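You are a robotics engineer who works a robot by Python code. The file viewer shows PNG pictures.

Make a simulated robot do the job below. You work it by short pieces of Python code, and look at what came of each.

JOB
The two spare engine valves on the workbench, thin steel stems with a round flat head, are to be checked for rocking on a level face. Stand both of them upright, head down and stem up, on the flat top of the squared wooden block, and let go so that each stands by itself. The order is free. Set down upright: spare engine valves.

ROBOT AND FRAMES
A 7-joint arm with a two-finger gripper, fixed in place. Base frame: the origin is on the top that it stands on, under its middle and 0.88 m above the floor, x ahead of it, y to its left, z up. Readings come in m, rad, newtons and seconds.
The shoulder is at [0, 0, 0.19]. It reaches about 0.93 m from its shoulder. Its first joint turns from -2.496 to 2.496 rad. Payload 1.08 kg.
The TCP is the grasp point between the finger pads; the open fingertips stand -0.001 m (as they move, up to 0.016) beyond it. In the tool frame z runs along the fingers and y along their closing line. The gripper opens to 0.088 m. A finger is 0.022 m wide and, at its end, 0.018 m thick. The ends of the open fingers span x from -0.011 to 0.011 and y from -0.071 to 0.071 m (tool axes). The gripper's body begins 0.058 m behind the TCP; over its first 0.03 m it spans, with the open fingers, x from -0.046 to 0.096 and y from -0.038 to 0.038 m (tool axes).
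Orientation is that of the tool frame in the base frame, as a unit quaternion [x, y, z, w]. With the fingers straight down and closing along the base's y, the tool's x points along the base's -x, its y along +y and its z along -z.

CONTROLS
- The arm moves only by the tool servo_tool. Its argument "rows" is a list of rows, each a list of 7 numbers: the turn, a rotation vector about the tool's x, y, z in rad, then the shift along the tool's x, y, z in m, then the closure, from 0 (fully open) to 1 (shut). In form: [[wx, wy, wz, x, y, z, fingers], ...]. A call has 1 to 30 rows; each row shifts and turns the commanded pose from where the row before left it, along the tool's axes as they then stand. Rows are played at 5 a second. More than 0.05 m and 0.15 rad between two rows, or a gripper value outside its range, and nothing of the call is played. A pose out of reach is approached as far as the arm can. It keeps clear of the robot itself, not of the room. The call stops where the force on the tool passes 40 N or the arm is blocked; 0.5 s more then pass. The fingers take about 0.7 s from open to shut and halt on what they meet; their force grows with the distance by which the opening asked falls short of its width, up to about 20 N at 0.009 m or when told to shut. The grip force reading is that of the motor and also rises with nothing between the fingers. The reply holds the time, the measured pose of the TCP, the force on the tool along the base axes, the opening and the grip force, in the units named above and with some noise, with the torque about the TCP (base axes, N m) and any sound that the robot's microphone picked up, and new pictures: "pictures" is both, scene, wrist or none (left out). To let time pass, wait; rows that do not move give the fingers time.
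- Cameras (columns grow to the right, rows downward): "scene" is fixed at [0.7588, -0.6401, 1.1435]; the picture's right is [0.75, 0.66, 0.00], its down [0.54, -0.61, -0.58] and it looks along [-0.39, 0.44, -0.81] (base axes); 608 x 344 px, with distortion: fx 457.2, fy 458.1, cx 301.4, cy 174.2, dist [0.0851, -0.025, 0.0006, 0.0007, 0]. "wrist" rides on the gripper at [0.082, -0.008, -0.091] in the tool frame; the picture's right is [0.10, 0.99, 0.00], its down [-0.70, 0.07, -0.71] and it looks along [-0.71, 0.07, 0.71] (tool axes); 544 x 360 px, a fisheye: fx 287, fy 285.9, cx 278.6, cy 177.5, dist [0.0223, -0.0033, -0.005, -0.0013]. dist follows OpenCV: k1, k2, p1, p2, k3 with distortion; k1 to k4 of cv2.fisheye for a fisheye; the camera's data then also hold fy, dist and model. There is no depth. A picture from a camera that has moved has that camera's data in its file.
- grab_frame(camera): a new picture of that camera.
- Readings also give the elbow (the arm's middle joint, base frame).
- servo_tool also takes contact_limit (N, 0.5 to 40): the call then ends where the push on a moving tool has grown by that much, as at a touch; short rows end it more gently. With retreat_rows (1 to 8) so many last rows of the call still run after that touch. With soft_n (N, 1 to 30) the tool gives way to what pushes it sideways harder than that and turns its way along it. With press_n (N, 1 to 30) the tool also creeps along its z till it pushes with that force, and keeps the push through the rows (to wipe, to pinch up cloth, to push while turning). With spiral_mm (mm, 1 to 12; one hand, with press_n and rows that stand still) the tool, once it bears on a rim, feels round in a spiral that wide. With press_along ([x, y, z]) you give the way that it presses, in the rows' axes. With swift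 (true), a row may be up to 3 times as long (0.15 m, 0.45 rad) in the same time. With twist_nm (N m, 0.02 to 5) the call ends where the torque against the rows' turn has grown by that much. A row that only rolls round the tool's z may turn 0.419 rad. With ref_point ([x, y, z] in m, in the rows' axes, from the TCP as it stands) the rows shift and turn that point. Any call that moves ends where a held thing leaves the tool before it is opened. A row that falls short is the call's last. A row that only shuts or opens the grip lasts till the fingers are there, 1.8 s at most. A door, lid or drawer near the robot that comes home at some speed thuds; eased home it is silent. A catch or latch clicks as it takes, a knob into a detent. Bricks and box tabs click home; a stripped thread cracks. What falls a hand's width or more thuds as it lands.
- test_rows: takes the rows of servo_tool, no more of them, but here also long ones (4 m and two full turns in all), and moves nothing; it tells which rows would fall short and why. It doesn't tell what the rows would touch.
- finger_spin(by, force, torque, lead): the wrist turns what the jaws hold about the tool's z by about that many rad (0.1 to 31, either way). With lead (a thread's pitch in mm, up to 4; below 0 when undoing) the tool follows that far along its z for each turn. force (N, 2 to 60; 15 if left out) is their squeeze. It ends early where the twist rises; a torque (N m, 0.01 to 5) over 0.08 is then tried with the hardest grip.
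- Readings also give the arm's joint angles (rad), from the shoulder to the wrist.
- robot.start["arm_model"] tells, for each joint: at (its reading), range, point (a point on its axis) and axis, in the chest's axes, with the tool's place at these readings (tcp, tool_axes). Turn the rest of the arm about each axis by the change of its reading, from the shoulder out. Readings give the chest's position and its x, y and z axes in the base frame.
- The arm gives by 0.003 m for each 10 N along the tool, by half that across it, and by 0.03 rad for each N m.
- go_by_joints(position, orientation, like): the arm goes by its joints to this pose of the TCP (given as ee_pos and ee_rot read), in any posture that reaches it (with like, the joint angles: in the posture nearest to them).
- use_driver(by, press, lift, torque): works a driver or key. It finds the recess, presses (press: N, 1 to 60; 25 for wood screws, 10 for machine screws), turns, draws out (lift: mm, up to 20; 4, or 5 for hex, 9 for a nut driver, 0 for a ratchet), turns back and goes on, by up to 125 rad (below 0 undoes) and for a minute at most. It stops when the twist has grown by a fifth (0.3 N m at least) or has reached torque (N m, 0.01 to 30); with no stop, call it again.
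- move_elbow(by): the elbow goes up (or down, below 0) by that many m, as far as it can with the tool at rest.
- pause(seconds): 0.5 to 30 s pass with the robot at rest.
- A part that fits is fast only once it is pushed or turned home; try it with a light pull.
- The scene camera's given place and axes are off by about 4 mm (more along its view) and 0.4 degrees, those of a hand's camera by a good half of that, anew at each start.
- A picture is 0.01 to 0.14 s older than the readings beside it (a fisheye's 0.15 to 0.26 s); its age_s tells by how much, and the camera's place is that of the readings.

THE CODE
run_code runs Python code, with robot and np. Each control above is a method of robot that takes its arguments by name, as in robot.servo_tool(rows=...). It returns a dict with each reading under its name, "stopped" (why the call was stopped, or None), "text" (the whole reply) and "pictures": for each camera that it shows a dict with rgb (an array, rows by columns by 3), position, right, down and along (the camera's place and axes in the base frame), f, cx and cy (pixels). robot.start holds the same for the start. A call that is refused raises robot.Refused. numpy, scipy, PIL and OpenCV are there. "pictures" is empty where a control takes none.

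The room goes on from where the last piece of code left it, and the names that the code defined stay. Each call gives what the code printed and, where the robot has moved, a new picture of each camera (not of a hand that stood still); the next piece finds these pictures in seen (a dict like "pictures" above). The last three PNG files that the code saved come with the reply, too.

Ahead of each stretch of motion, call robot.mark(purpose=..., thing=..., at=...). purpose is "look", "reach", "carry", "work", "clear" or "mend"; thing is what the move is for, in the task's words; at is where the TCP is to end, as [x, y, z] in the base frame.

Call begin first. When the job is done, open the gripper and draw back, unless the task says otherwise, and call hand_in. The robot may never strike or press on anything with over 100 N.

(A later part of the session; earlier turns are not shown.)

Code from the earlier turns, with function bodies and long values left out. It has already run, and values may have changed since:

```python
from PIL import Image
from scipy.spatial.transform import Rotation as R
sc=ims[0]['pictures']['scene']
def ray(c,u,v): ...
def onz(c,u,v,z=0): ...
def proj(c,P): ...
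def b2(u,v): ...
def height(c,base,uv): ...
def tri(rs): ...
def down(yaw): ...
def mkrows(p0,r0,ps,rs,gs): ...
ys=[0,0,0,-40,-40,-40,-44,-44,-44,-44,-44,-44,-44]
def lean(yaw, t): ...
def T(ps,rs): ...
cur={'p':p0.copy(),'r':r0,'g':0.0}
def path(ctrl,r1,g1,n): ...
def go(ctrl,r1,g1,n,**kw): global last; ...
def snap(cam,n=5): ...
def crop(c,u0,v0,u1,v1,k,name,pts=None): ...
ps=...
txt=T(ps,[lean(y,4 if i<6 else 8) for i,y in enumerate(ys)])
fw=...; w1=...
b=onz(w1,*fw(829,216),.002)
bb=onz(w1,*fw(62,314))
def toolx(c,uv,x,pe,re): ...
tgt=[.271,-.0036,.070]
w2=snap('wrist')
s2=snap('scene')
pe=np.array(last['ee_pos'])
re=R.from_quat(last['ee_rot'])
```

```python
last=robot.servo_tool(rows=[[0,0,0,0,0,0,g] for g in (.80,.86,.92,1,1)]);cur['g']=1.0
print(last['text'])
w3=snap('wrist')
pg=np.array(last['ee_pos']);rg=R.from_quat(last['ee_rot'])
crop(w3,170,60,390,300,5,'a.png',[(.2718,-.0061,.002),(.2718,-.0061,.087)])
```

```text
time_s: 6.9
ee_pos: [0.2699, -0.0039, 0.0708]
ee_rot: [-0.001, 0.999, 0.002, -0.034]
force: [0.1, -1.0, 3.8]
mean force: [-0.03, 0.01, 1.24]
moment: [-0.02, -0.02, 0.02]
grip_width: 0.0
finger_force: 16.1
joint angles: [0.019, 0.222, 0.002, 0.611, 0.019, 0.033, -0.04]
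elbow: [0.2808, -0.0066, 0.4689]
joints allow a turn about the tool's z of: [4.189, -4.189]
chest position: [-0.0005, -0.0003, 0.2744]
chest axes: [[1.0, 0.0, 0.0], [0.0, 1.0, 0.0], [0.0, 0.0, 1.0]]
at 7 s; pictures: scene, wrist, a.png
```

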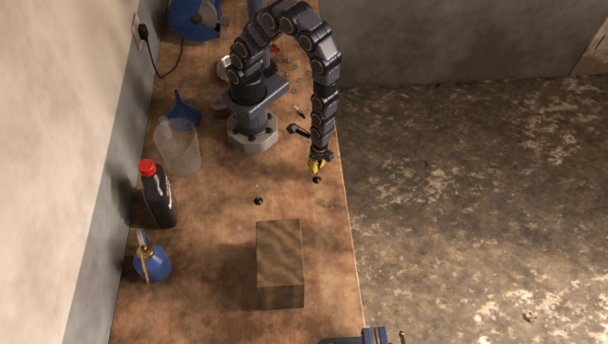

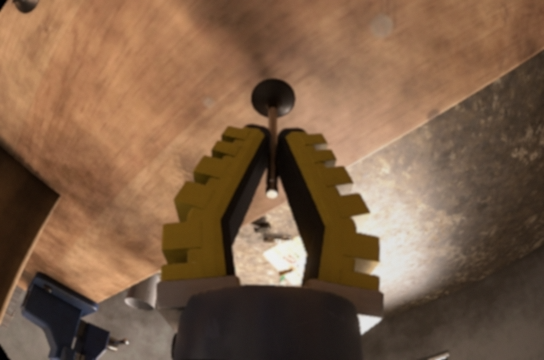

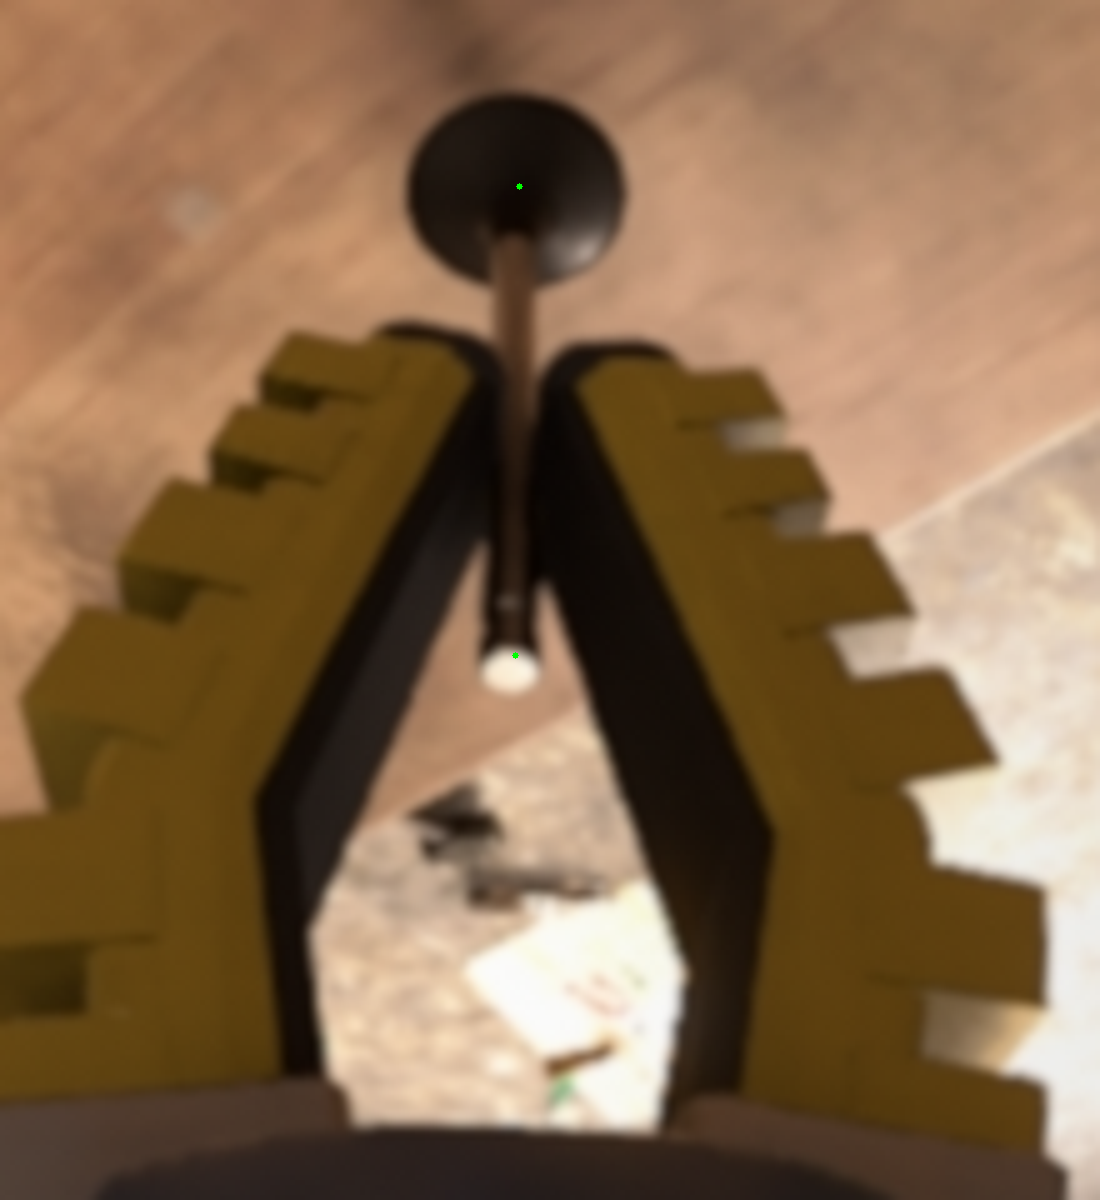

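```python
ctrl=[(.271,-.004,.28),(.28,-.03,.32),(.41,-.29,.30),(.427,-.331,.245)]
pts,_,_=path(ctrl,lean(-40,4),1,22);print(pts.round(3)[8:])
assert all(p[2]>.244 for p in pts if p[1]<-.13)
robot.mark(purpose='carry',thing='first spare engine valve',at=[.427,-.331,.22])
if go(ctrl,lean(-40,4),1,22):
    w4=snap('wrist');s4=snap('scene')
    fw4=crop(w4,0,0,544,360,3,'a.png')
    crop(w4,170,60,390,300,5,'c.png')
    fs=crop(s4,220,160,360,320,7,'b.png')
```

```text
[[ 0.29  -0.044  0.252]
 [ 0.302 -0.071  0.272]
 [ 0.317 -0.101  0.284]
 [ 0.332 -0.133  0.289]
 [ 0.348 -0.165  0.291]
 [ 0.363 -0.196  0.29 ]
 [ 0.377 -0.225  0.286]
 [ 0.39  -0.251  0.281]
 [ 0.401 -0.275  0.275]
 [ 0.411 -0.295  0.268]
 [ 0.418 -0.311  0.261]
 [ 0.423 -0.323  0.253]
 [ 0.426 -0.329  0.247]
 [ 0.427 -0.331  0.245]]
time_s: 11.8
ee_pos: [0.4251, -0.3327, 0.2444]
ee_rot: [0.341, 0.939, 0.017, -0.035]
force: [0.4, 0.3, -0.5]
moment: [-0.01, 0.02, 0.02]
grip_width: 0.0
finger_force: 14.0
joint angles: [0.546, 0.368, 0.08, 0.099, -0.066, 0.571, 0.002]
elbow: [0.2921, -0.2252, 0.4844]
joints allow a turn about the tool's z of: [3.142, -3.142]
chest position: [-0.0005, -0.0003, 0.2744]
chest axes: [[1.0, 0.0, 0.0], [0.0, 1.0, 0.0], [0.0, 0.0, 1.0]]
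err [-0.0019 -0.0017 -0.0006] [0.01107717 0.00066892 0.00116339]
at 12 s; pictures: scene, wrist, a.png, c.png, b.png
```

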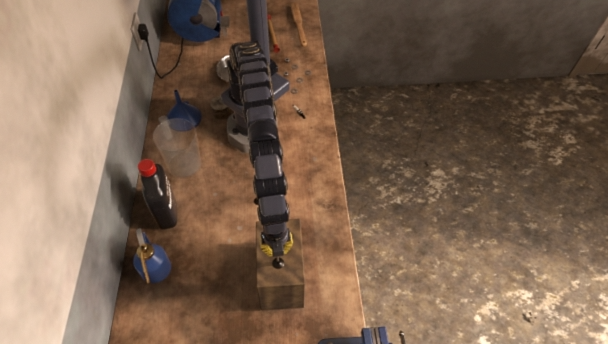

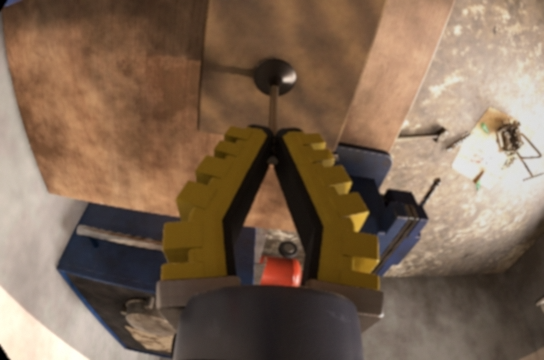

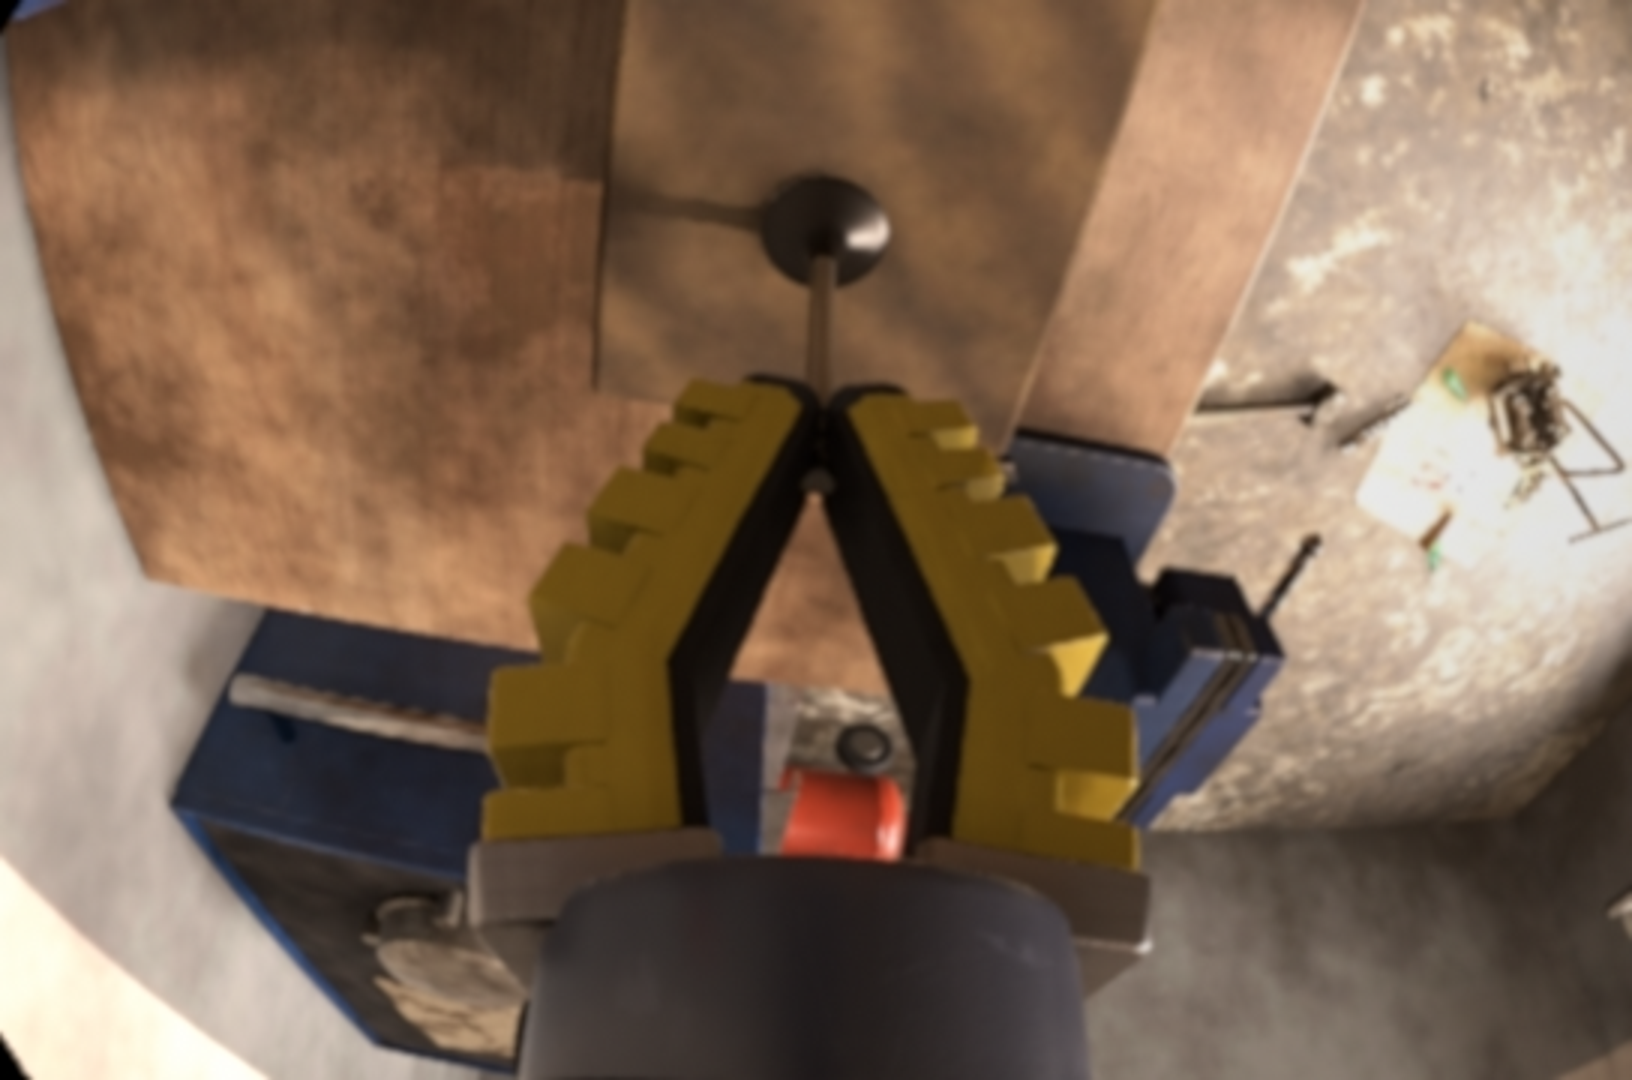

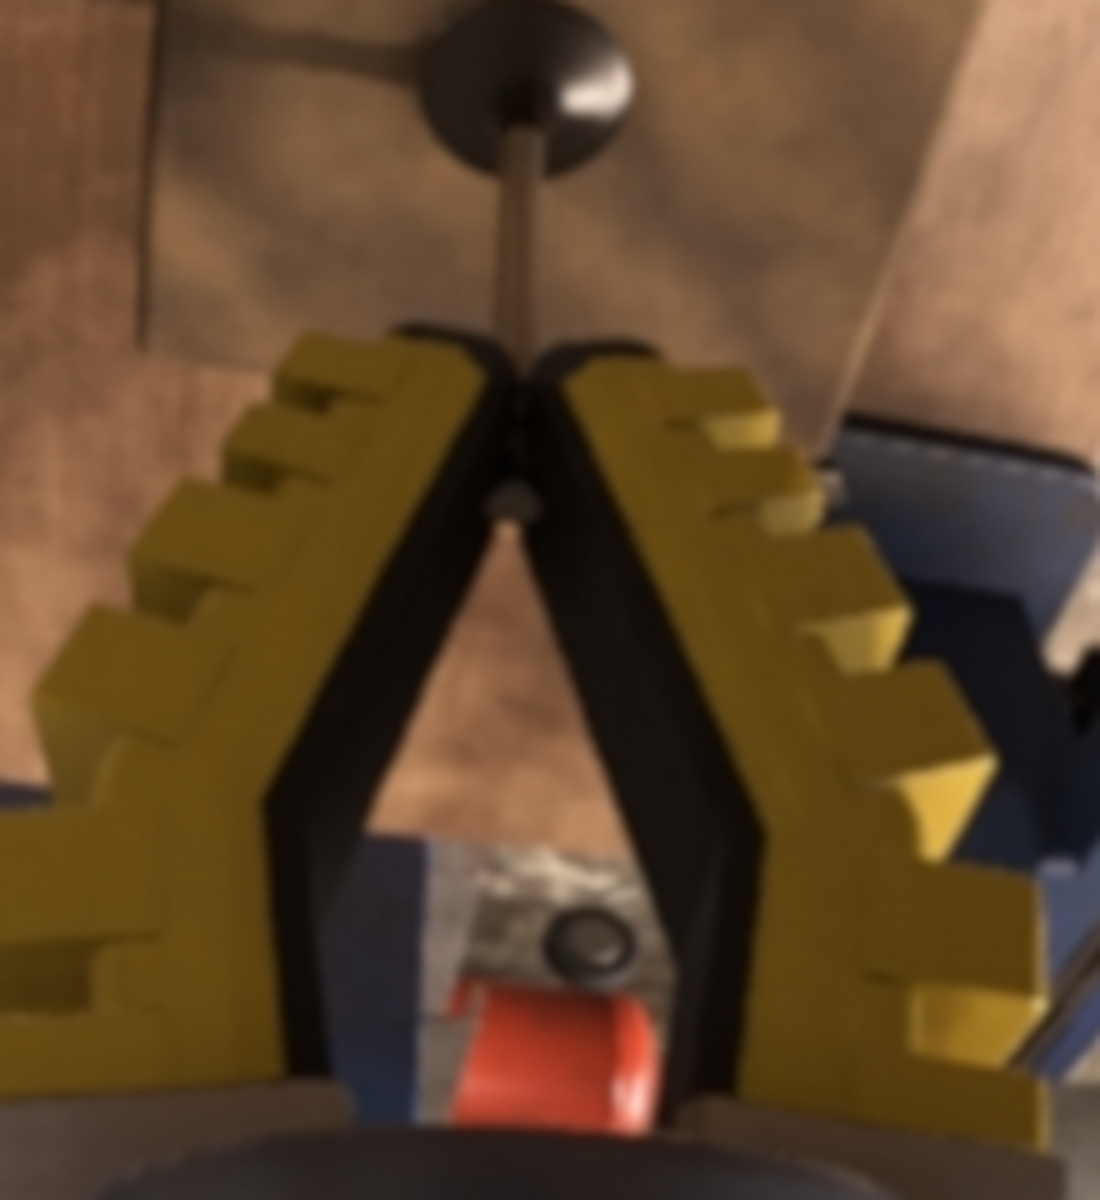

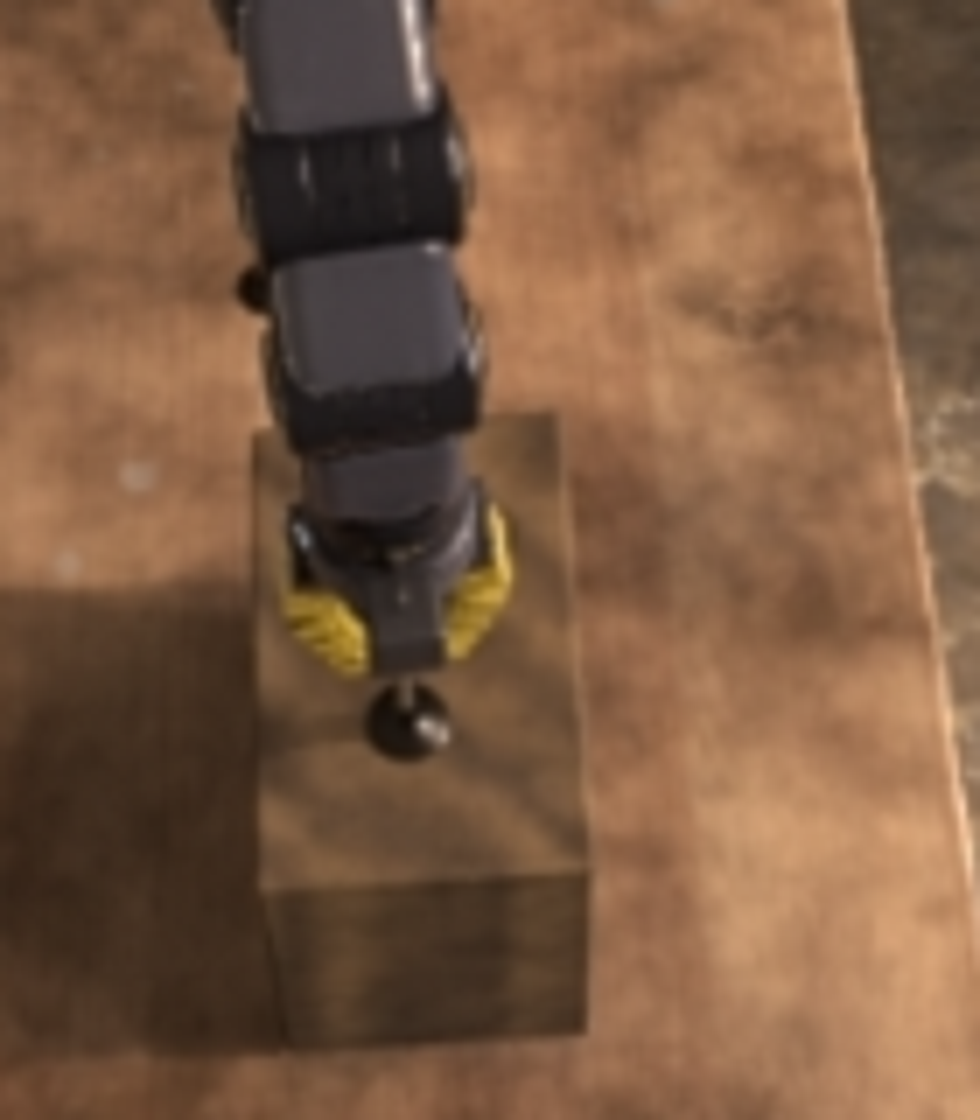

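```python
w5=snap('wrist',8);s5=snap('scene',8)
def enh(c,g=.6):
    d=dict(c);d['rgb']=(255*(c['rgb']/255.)**g).astype(np.uint8);return d
crop(enh(w3),235,45,315,205,8,'t1.png');f5=crop(enh(w5),235,45,315,205,8,'t2.png')
Image.fromarray(np.hstack([np.array(Image.open('t1.png')),np.array(Image.open('t2.png'))])).save('a.png')
import os;os.remove('t1.png');os.remove('t2.png')
print(tri([ray(sc,*b2(262,1031)),ray(w4,*fw4(596,390))]))
print('head',tri([ray(s4,*fs(408,723)),ray(w4,*fw4(826,231))]))
for z in [.15,.16,.17]:
    print(z,onz(w4,*fw4(826,231),z),onz(w4,*fw4(817,482),z+.085),onz(s4,*fs(408,723),z),np.linalg.norm(onz(w4,*fw4(762,228),z)-onz(w4,*fw4(890,234),z)),np.linalg.norm(onz(w4,*fw4(826,175),z)-onz(w4,*fw4(826,288),z)))
```

```text
(array([ 0.42159311, -0.40390144,  0.1536976 ]), [np.float64(0.002290246838496154), np.float64(0.0022902468384961164)])
head (array([ 0.41894487, -0.331126  ,  0.15849588]), [np.float64(0.002880617375490101), np.float64(0.002880617375490186)])
0.15 [ 0.42342865 -0.33066777  0.15      ] [ 0.42965726 -0.33706724  0.235     ] [ 0.41424584 -0.33076886  0.15      ] 0.02969375669804733 0.02856460575369397
0.16 [ 0.42028084 -0.32856668  0.16      ] [ 0.42338883 -0.33267109  0.245     ] [ 0.41771393 -0.33388241  0.16      ] 0.028136664055255105 0.027066723962729404
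0.17 [ 0.41713304 -0.32646559  0.17      ] [ 0.4171204  -0.32827495  0.255     ] [ 0.42118201 -0.33699596  0.17      ] 0.026579571412462928 0.02556884217176485
at 12 s; pictures: a.png
```

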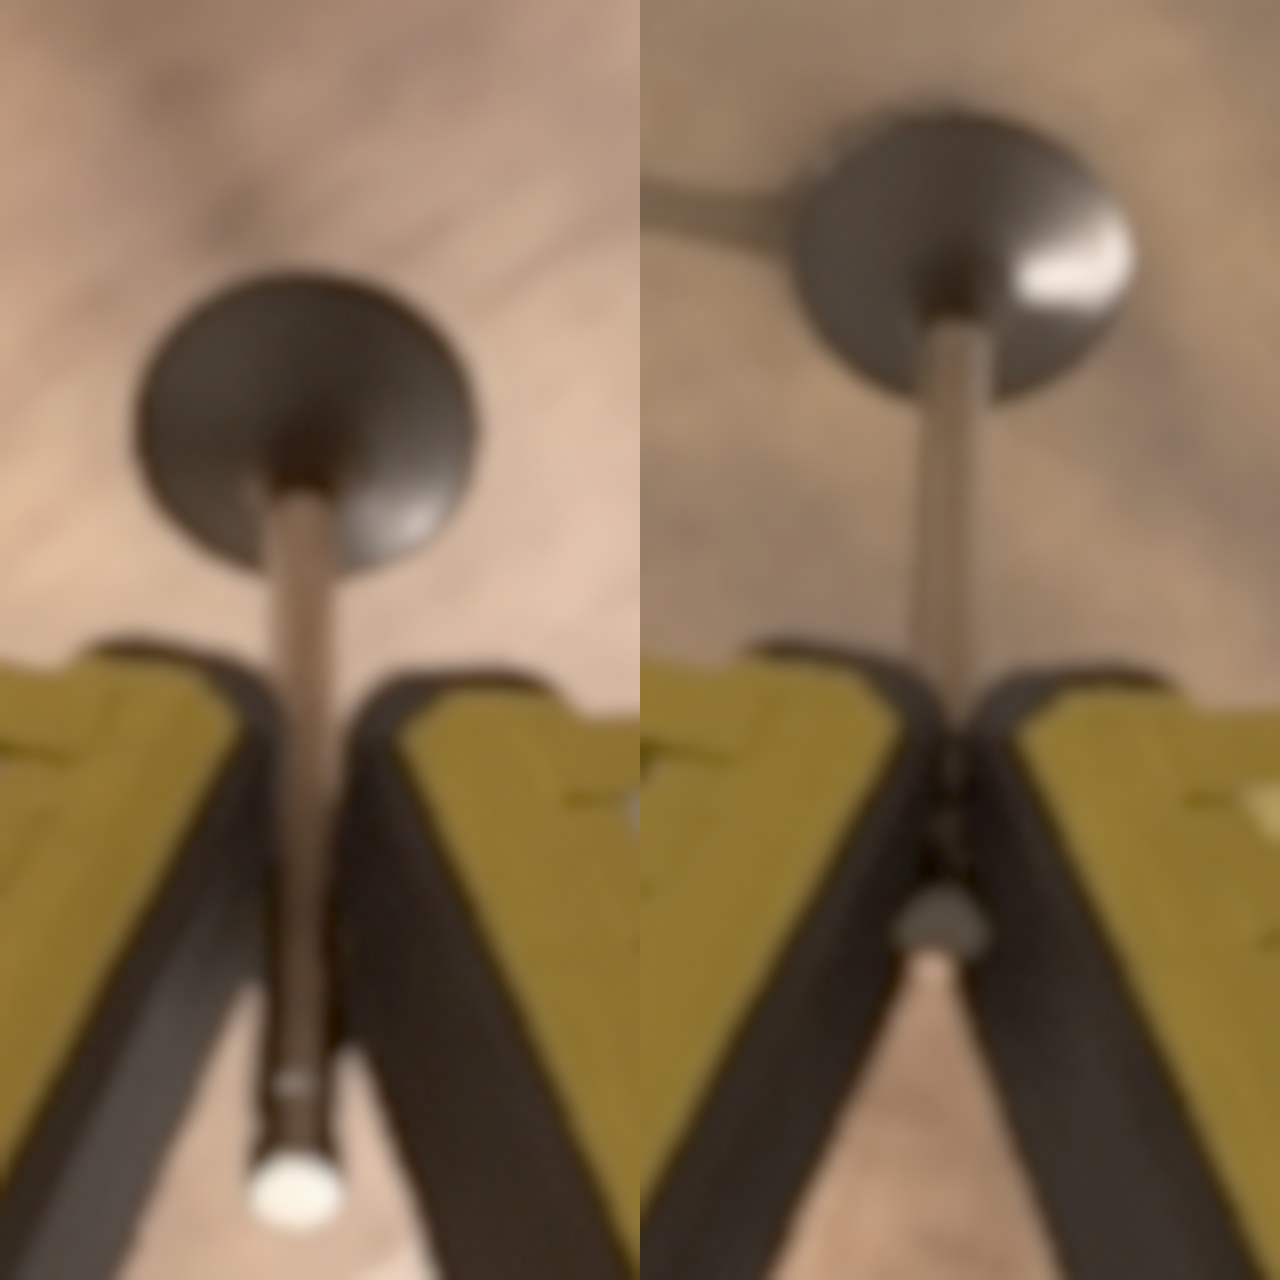

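```python
r=robot.pause(seconds=1.0);print(r['text'])
w6=snap('wrist',6)
for c in (w2,w3,w4,w5,w6): print(c['position'],c['along'])
a=np.array(Image.fromarray(enh(w4)['rgb'][45:185,190:320]).resize((780,840),Image.BICUBIC))
b=np.array(Image.fromarray(enh(w6)['rgb'][45:185,190:320]).resize((780,840),Image.BICUBIC))
Image.fromarray(np.hstack([a,b])).save('a.png')
for z in [.15,.155,.16,.165]:
    l1,l2=onz(w4,*fw4(622,20),z),onz(w4,*fw4(596,380),z);r1=onz(w4,*fw4(1085,230),z)
    print(z,np.linalg.norm(np.cross(r1-l1,(l2-l1)/np.linalg.norm(l2-l1))),onz(w4,*fw4(596,390),z))
```

```text
time_s: 12.8
ee_pos: [0.4252, -0.3327, 0.2443]
ee_rot: [0.341, 0.939, 0.017, -0.035]
force: [-0.3, -0.5, -0.8]
mean force: [0.14, -0.09, -0.05]
moment: [-0.03, 0.01, 0.05]
grip_width: 0.0
finger_force: 14.2
joint angles: [0.546, 0.368, 0.08, 0.099, -0.066, 0.571, 0.002]
elbow: [0.2921, -0.2252, 0.4844]
chest position: [-0.0005, -0.0003, 0.2744]
chest axes: [[1.0, 0.0, 0.0], [0.0, 1.0, 0.0], [0.0, 0.0, 1.0]]
[ 0.194  -0.013   0.1648] [ 0.6552  0.0772 -0.7515]
[ 0.1941 -0.0129  0.168 ] [ 0.6556  0.0778 -0.7511]
[ 0.3634 -0.2906  0.3407] [ 0.549  -0.3566 -0.756 ]
[ 0.3634 -0.2906  0.3407] [ 0.549  -0.3566 -0.756 ]
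[ 0.3634 -0.2907  0.3405] [ 0.549  -0.3564 -0.756 ]
0.15 0.11168399309662419 [ 0.42446995 -0.40453261  0.15      ]
0.155 0.1087557289881652 [ 0.42286875 -0.40154539  0.155     ]
0.16 0.10582746487970626 [ 0.42126754 -0.39855816  0.16      ]
0.165 0.10289920077124734 [ 0.41966634 -0.39557094  0.165     ]
at 13 s; pictures: scene, wrist, a.png
```

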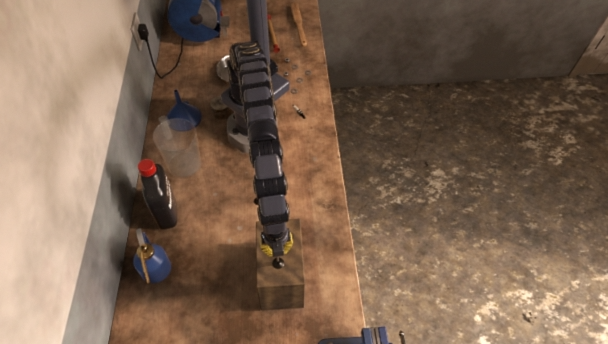

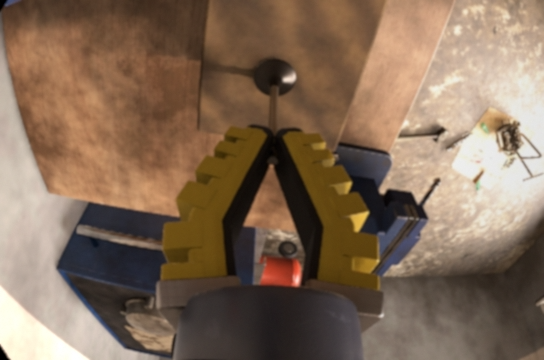

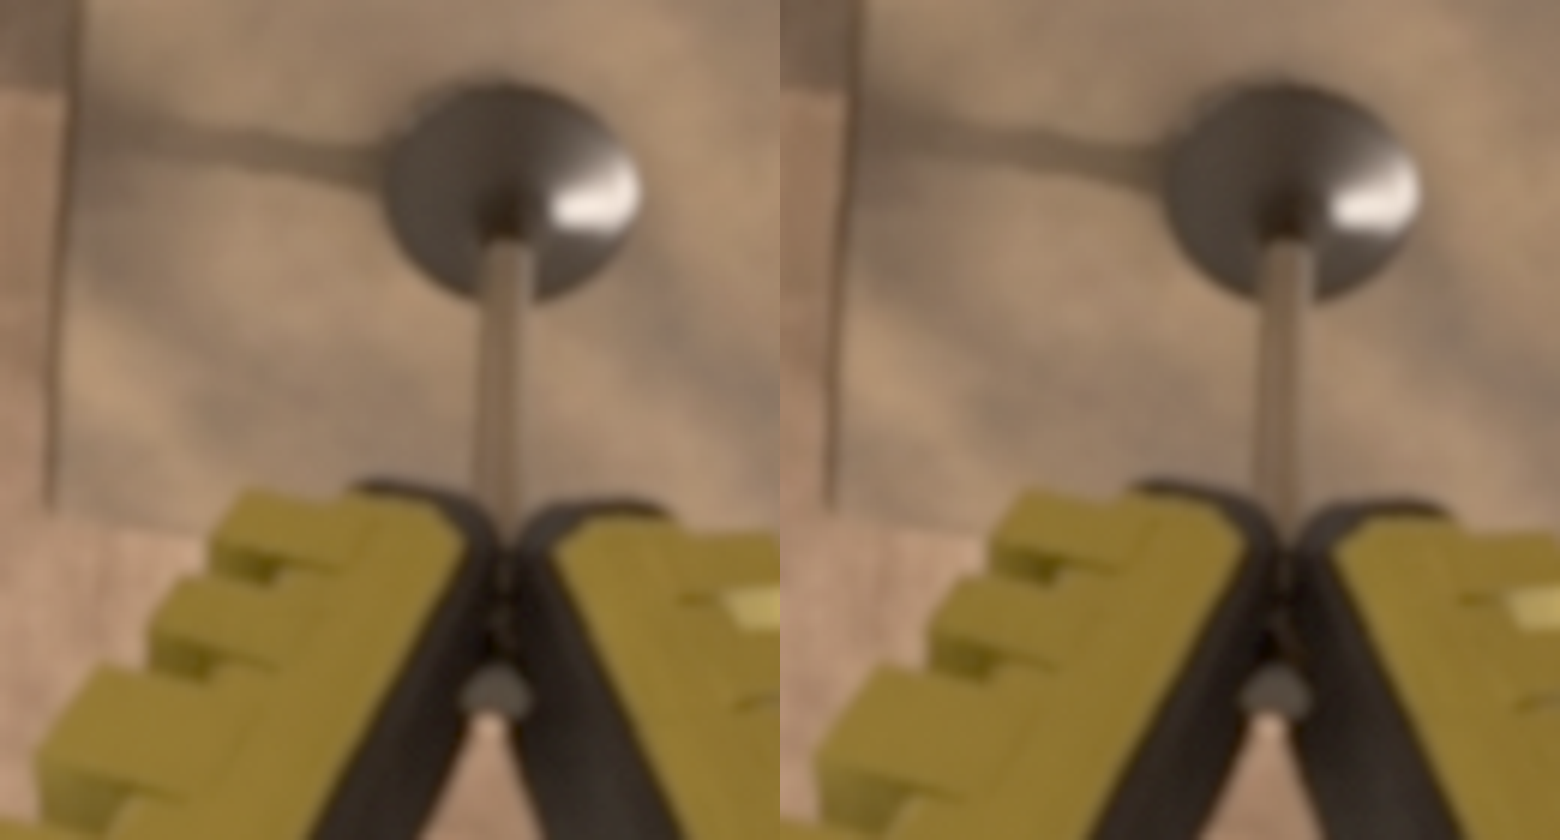

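```python
robot.mark(purpose='carry',thing='first spare engine valve',at=[.425,-.333,.238])
d=cur['r'].inv().apply([0,0,-.001])
last=robot.servo_tool(rows=[[0,0,0,*map(float,d),1]]*9,contact_limit=1.5)
print(last['text'])
w7=snap('wrist',6)
a=np.array(Image.fromarray(enh(w6)['rgb'][45:205,190:320]).resize((780,960),Image.BICUBIC))
b=np.array(Image.fromarray(enh(w7)['rgb'][45:205,190:320]).resize((780,960),Image.BICUBIC))
Image.fromarray(np.hstack([a,b])).save('a.png')
```

```text
time_s: 13.8
ee_pos: [0.4252, -0.3328, 0.2442]
ee_rot: [0.341, 0.939, 0.017, -0.035]
force: [0.3, 0.6, 0.6]
moment: [0.0, 0.0, 0.01]
grip_width: 0.0
finger_force: 14.5
joint angles: [0.546, 0.368, 0.08, 0.099, -0.066, 0.571, 0.002]
elbow: [0.2916, -0.225, 0.4855]
joints allow a turn about the tool's z of: [3.142, -3.142]
chest position: [-0.0005, -0.0003, 0.2744]
chest axes: [[1.0, 0.0, 0.0], [0.0, 1.0, 0.0], [0.0, 0.0, 1.0]]
stopped in row 3: the force on the tool changed by as much as was asked; the commanded pose now lies on the row's line, as far along as the tool got
at 14 s; pictures: scene, wrist, a.png
```

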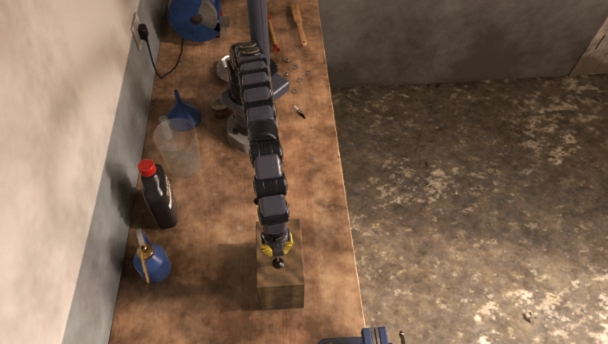

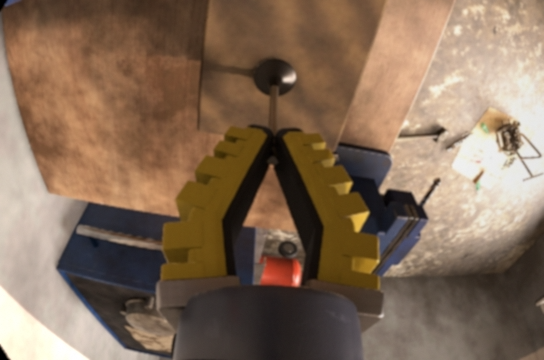

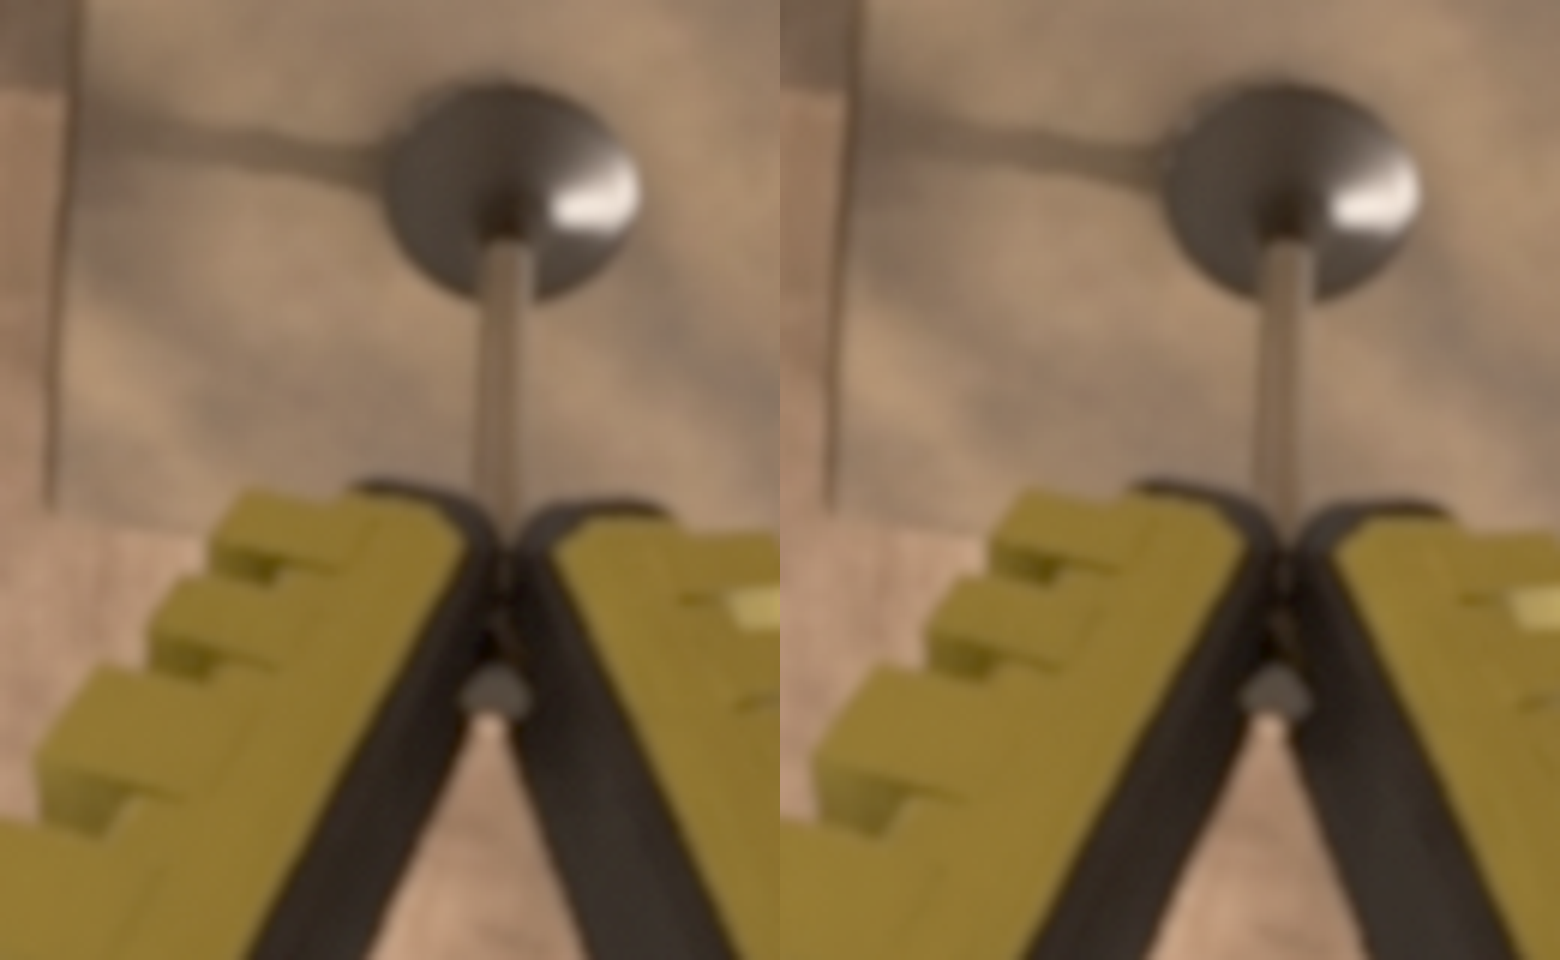

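```python
r=robot.pause(seconds=0.8);print(r['text'])
```

```text
time_s: 14.6
ee_pos: [0.4252, -0.3328, 0.2442]
ee_rot: [0.341, 0.939, 0.017, -0.035]
force: [-0.3, -0.1, 0.2]
mean force: [-0.02, 0.19, -0.1]
moment: [-0.01, -0.02, -0.02]
grip_width: 0.0
finger_force: 13.9
joint angles: [0.546, 0.368, 0.08, 0.099, -0.066, 0.571, 0.002]
elbow: [0.2916, -0.225, 0.4855]
chest position: [-0.0005, -0.0003, 0.2744]
chest axes: [[1.0, 0.0, 0.0], [0.0, 1.0, 0.0], [0.0, 0.0, 1.0]]
at 15 s; pictures: scene, wrist
```

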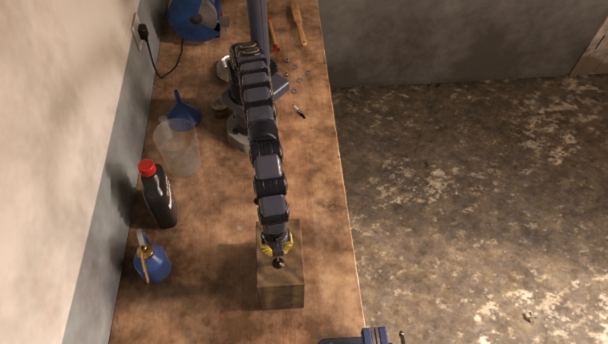

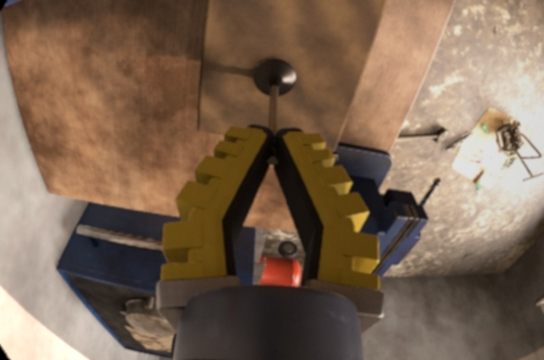

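```python
robot.mark(purpose='clear',thing='first spare engine valve',at=[.425,-.333,.244])
last=robot.servo_tool(rows=[[0,0,0,0,0,0,g] for g in (.95,.90,.84,.76,.66,.55)]);cur['g']=.55
print(last['text'])
w8=snap('wrist',6);s8=snap('scene')
a=np.array(Image.fromarray(enh(w7)['rgb'][45:205,210:340]).resize((780,960),Image.BICUBIC))
b=np.array(Image.fromarray(enh(w8)['rgb'][45:205,210:340]).resize((780,960),Image.BICUBIC))
Image.fromarray(np.hstack([a,b])).save('a.png')
```

```text
time_s: 16.3
ee_pos: [0.4266, -0.3339, 0.2432]
ee_rot: [0.341, 0.94, 0.013, -0.031]
force: [-0.4, 0.2, 0.7]
mean force: [0.14, -0.03, -0.08]
moment: [-0.02, -0.02, 0.01]
grip_width: 0.0416
finger_force: 3.5
joint angles: [0.546, 0.367, 0.08, 0.103, -0.068, 0.564, 0.002]
elbow: [0.2895, -0.2231, 0.4906]
joints allow a turn about the tool's z of: [3.142, -3.142]
chest position: [-0.0005, -0.0003, 0.2744]
chest axes: [[1.0, 0.0, 0.0], [0.0, 1.0, 0.0], [0.0, 0.0, 1.0]]
at 16 s; pictures: scene, wrist, a.png
```

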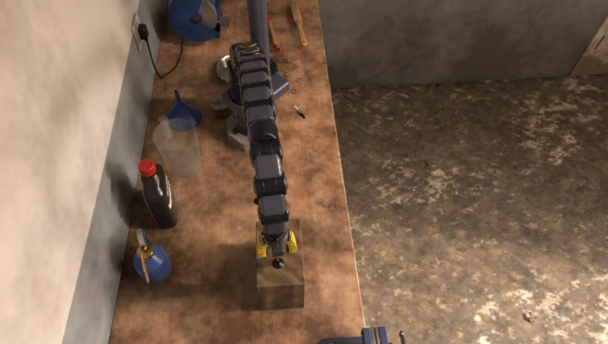

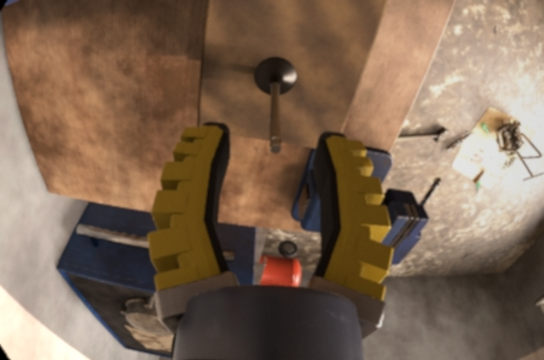

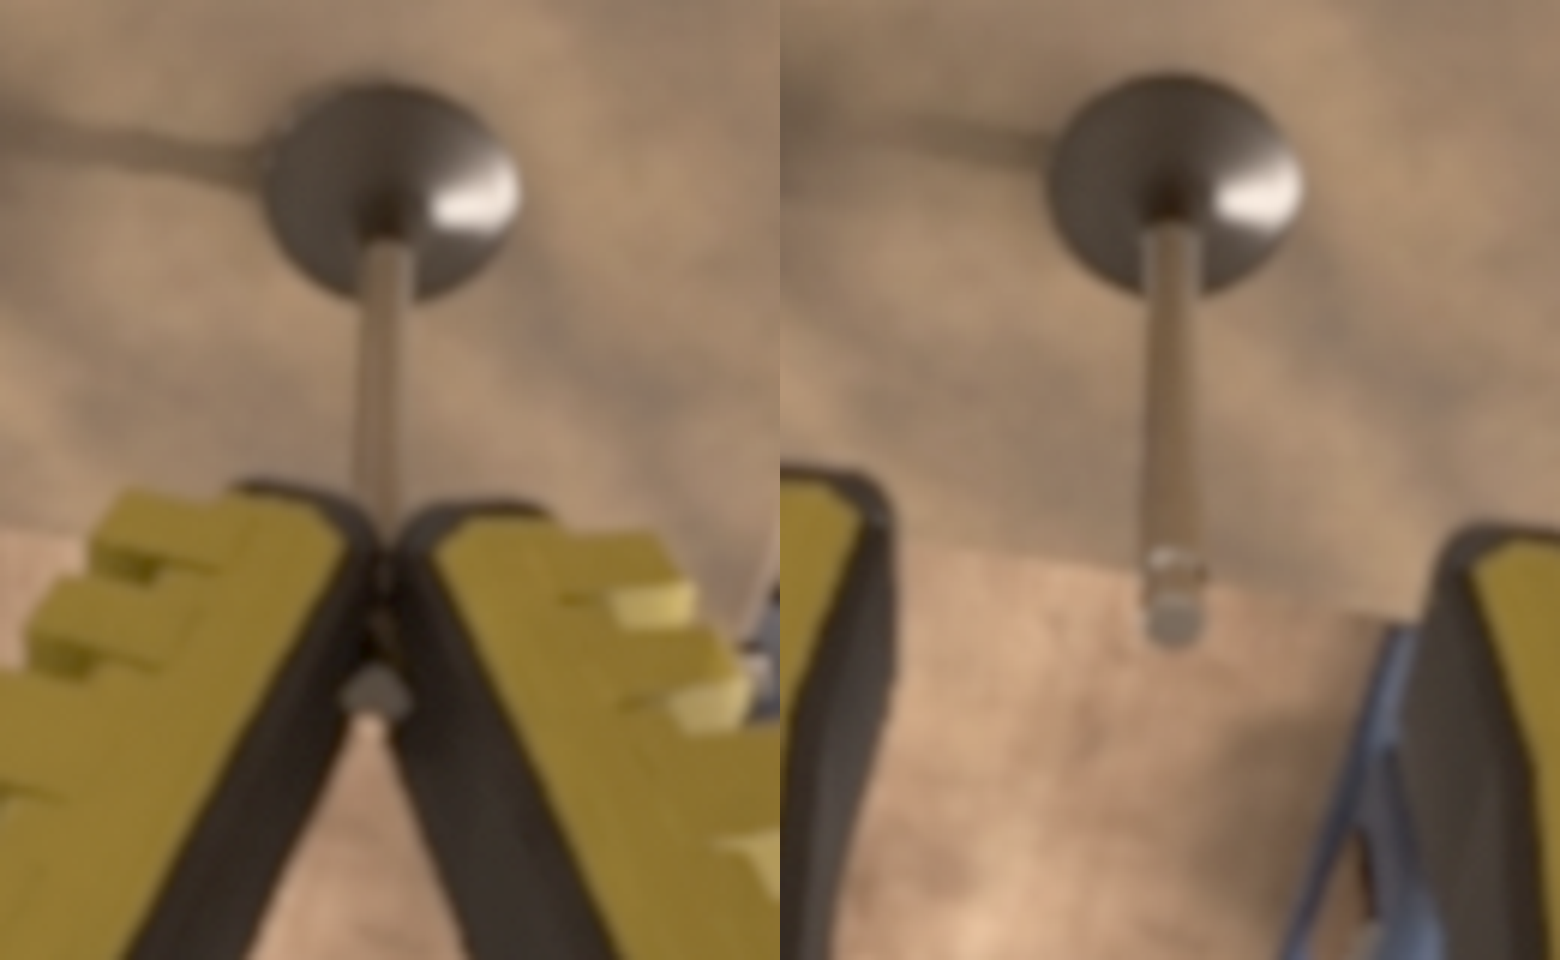

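```python
f8=lambda u,v:(210+(u-780+.5)/6-.5,45+(v+.5)/6-.5)
for z in [.157,.16,.163,.166]:
    print(z,onz(w8,*f8(1175,186),z),onz(w8,*f8(1173,622),z+.085),np.linalg.norm(onz(w8,*f8(1048,186),z)-onz(w8,*f8(1302,186),z)))
cur['p']=np.array(last['ee_pos']);cur['r']=R.from_quat(last['ee_rot'])
robot.mark(purpose='reach',thing='second spare engine valve',at=[.191,-.175,.057])
ctrl=[(.427,-.334,.33),(.30,-.25,.30),(.195,-.178,.25),(.194,-.177,.122)]
pts,_,_=path(ctrl,lean(-42,8),.5,19);print(pts.round(3))
if go(ctrl,lean(-42,8),.55,19):
    w9=snap('wrist');s9=snap('scene')
    fw=crop(w9,0,0,544,360,3,'a.png',[(.191,-.175,0),(.191,-.175,.087)])
    fs=crop(s9,200,120,360,320,6,'b.png')
```

```text
0.157 [ 0.42170422 -0.32911752  0.157     ] [ 0.42112761 -0.32940089  0.242     ] 0.02824404804654661
0.16 [ 0.42074625 -0.32848246  0.16      ] [ 0.41935556 -0.32820577  0.245     ] 0.02778077771226757
0.163 [ 0.41978828 -0.3278474   0.163     ] [ 0.41758352 -0.32701064  0.248     ] 0.027317507377988513
0.166 [ 0.41883031 -0.32721234  0.166     ] [ 0.41581148 -0.32581552  0.251     ] 0.02685423704370947
[[ 0.427 -0.334  0.246]
 [ 0.426 -0.333  0.255]
 [ 0.421 -0.33   0.269]
 [ 0.41  -0.323  0.282]
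 [ 0.393 -0.311  0.29 ]
 [ 0.372 -0.297  0.294]
 [ 0.348 -0.282  0.292]
 [ 0.324 -0.265  0.286]
 [ 0.299 -0.249  0.277]
 [ 0.276 -0.233  0.265]
 [ 0.253 -0.218  0.249]
 [ 0.234 -0.204  0.23 ]
 [ 0.218 -0.194  0.209]
 [ 0.207 -0.186  0.188]
 [ 0.2   -0.181  0.167]
 [ 0.196 -0.178  0.148]
 [ 0.194 -0.177  0.134]
 [ 0.194 -0.177  0.125]
 [ 0.194 -0.177  0.122]]
time_s: 20.6
ee_pos: [0.1939, -0.1749, 0.1226]
ee_rot: [0.36, 0.93, 0.027, -0.07]
force: [0.2, 0.4, -1.1]
moment: [-0.01, 0.0, -0.01]
grip_width: 0.0416
finger_force: 3.6
joint angles: [0.73, 0.162, 0.035, 0.6, -0.173, 0.134, 0.143]
elbow: [0.1823, -0.1735, 0.5138]
joints allow a turn about the tool's z of: [3.84, -3.84]
chest position: [-0.0005, -0.0003, 0.2744]
chest axes: [[1.0, 0.0, 0.0], [0.0, 1.0, 0.0], [0.0, 0.0, 1.0]]
err [-0.0001  0.0021  0.0006] [ 0.00695349  0.00794729 -0.00561639]
at 21 s; pictures: scene, wrist, a.png, b.png
```

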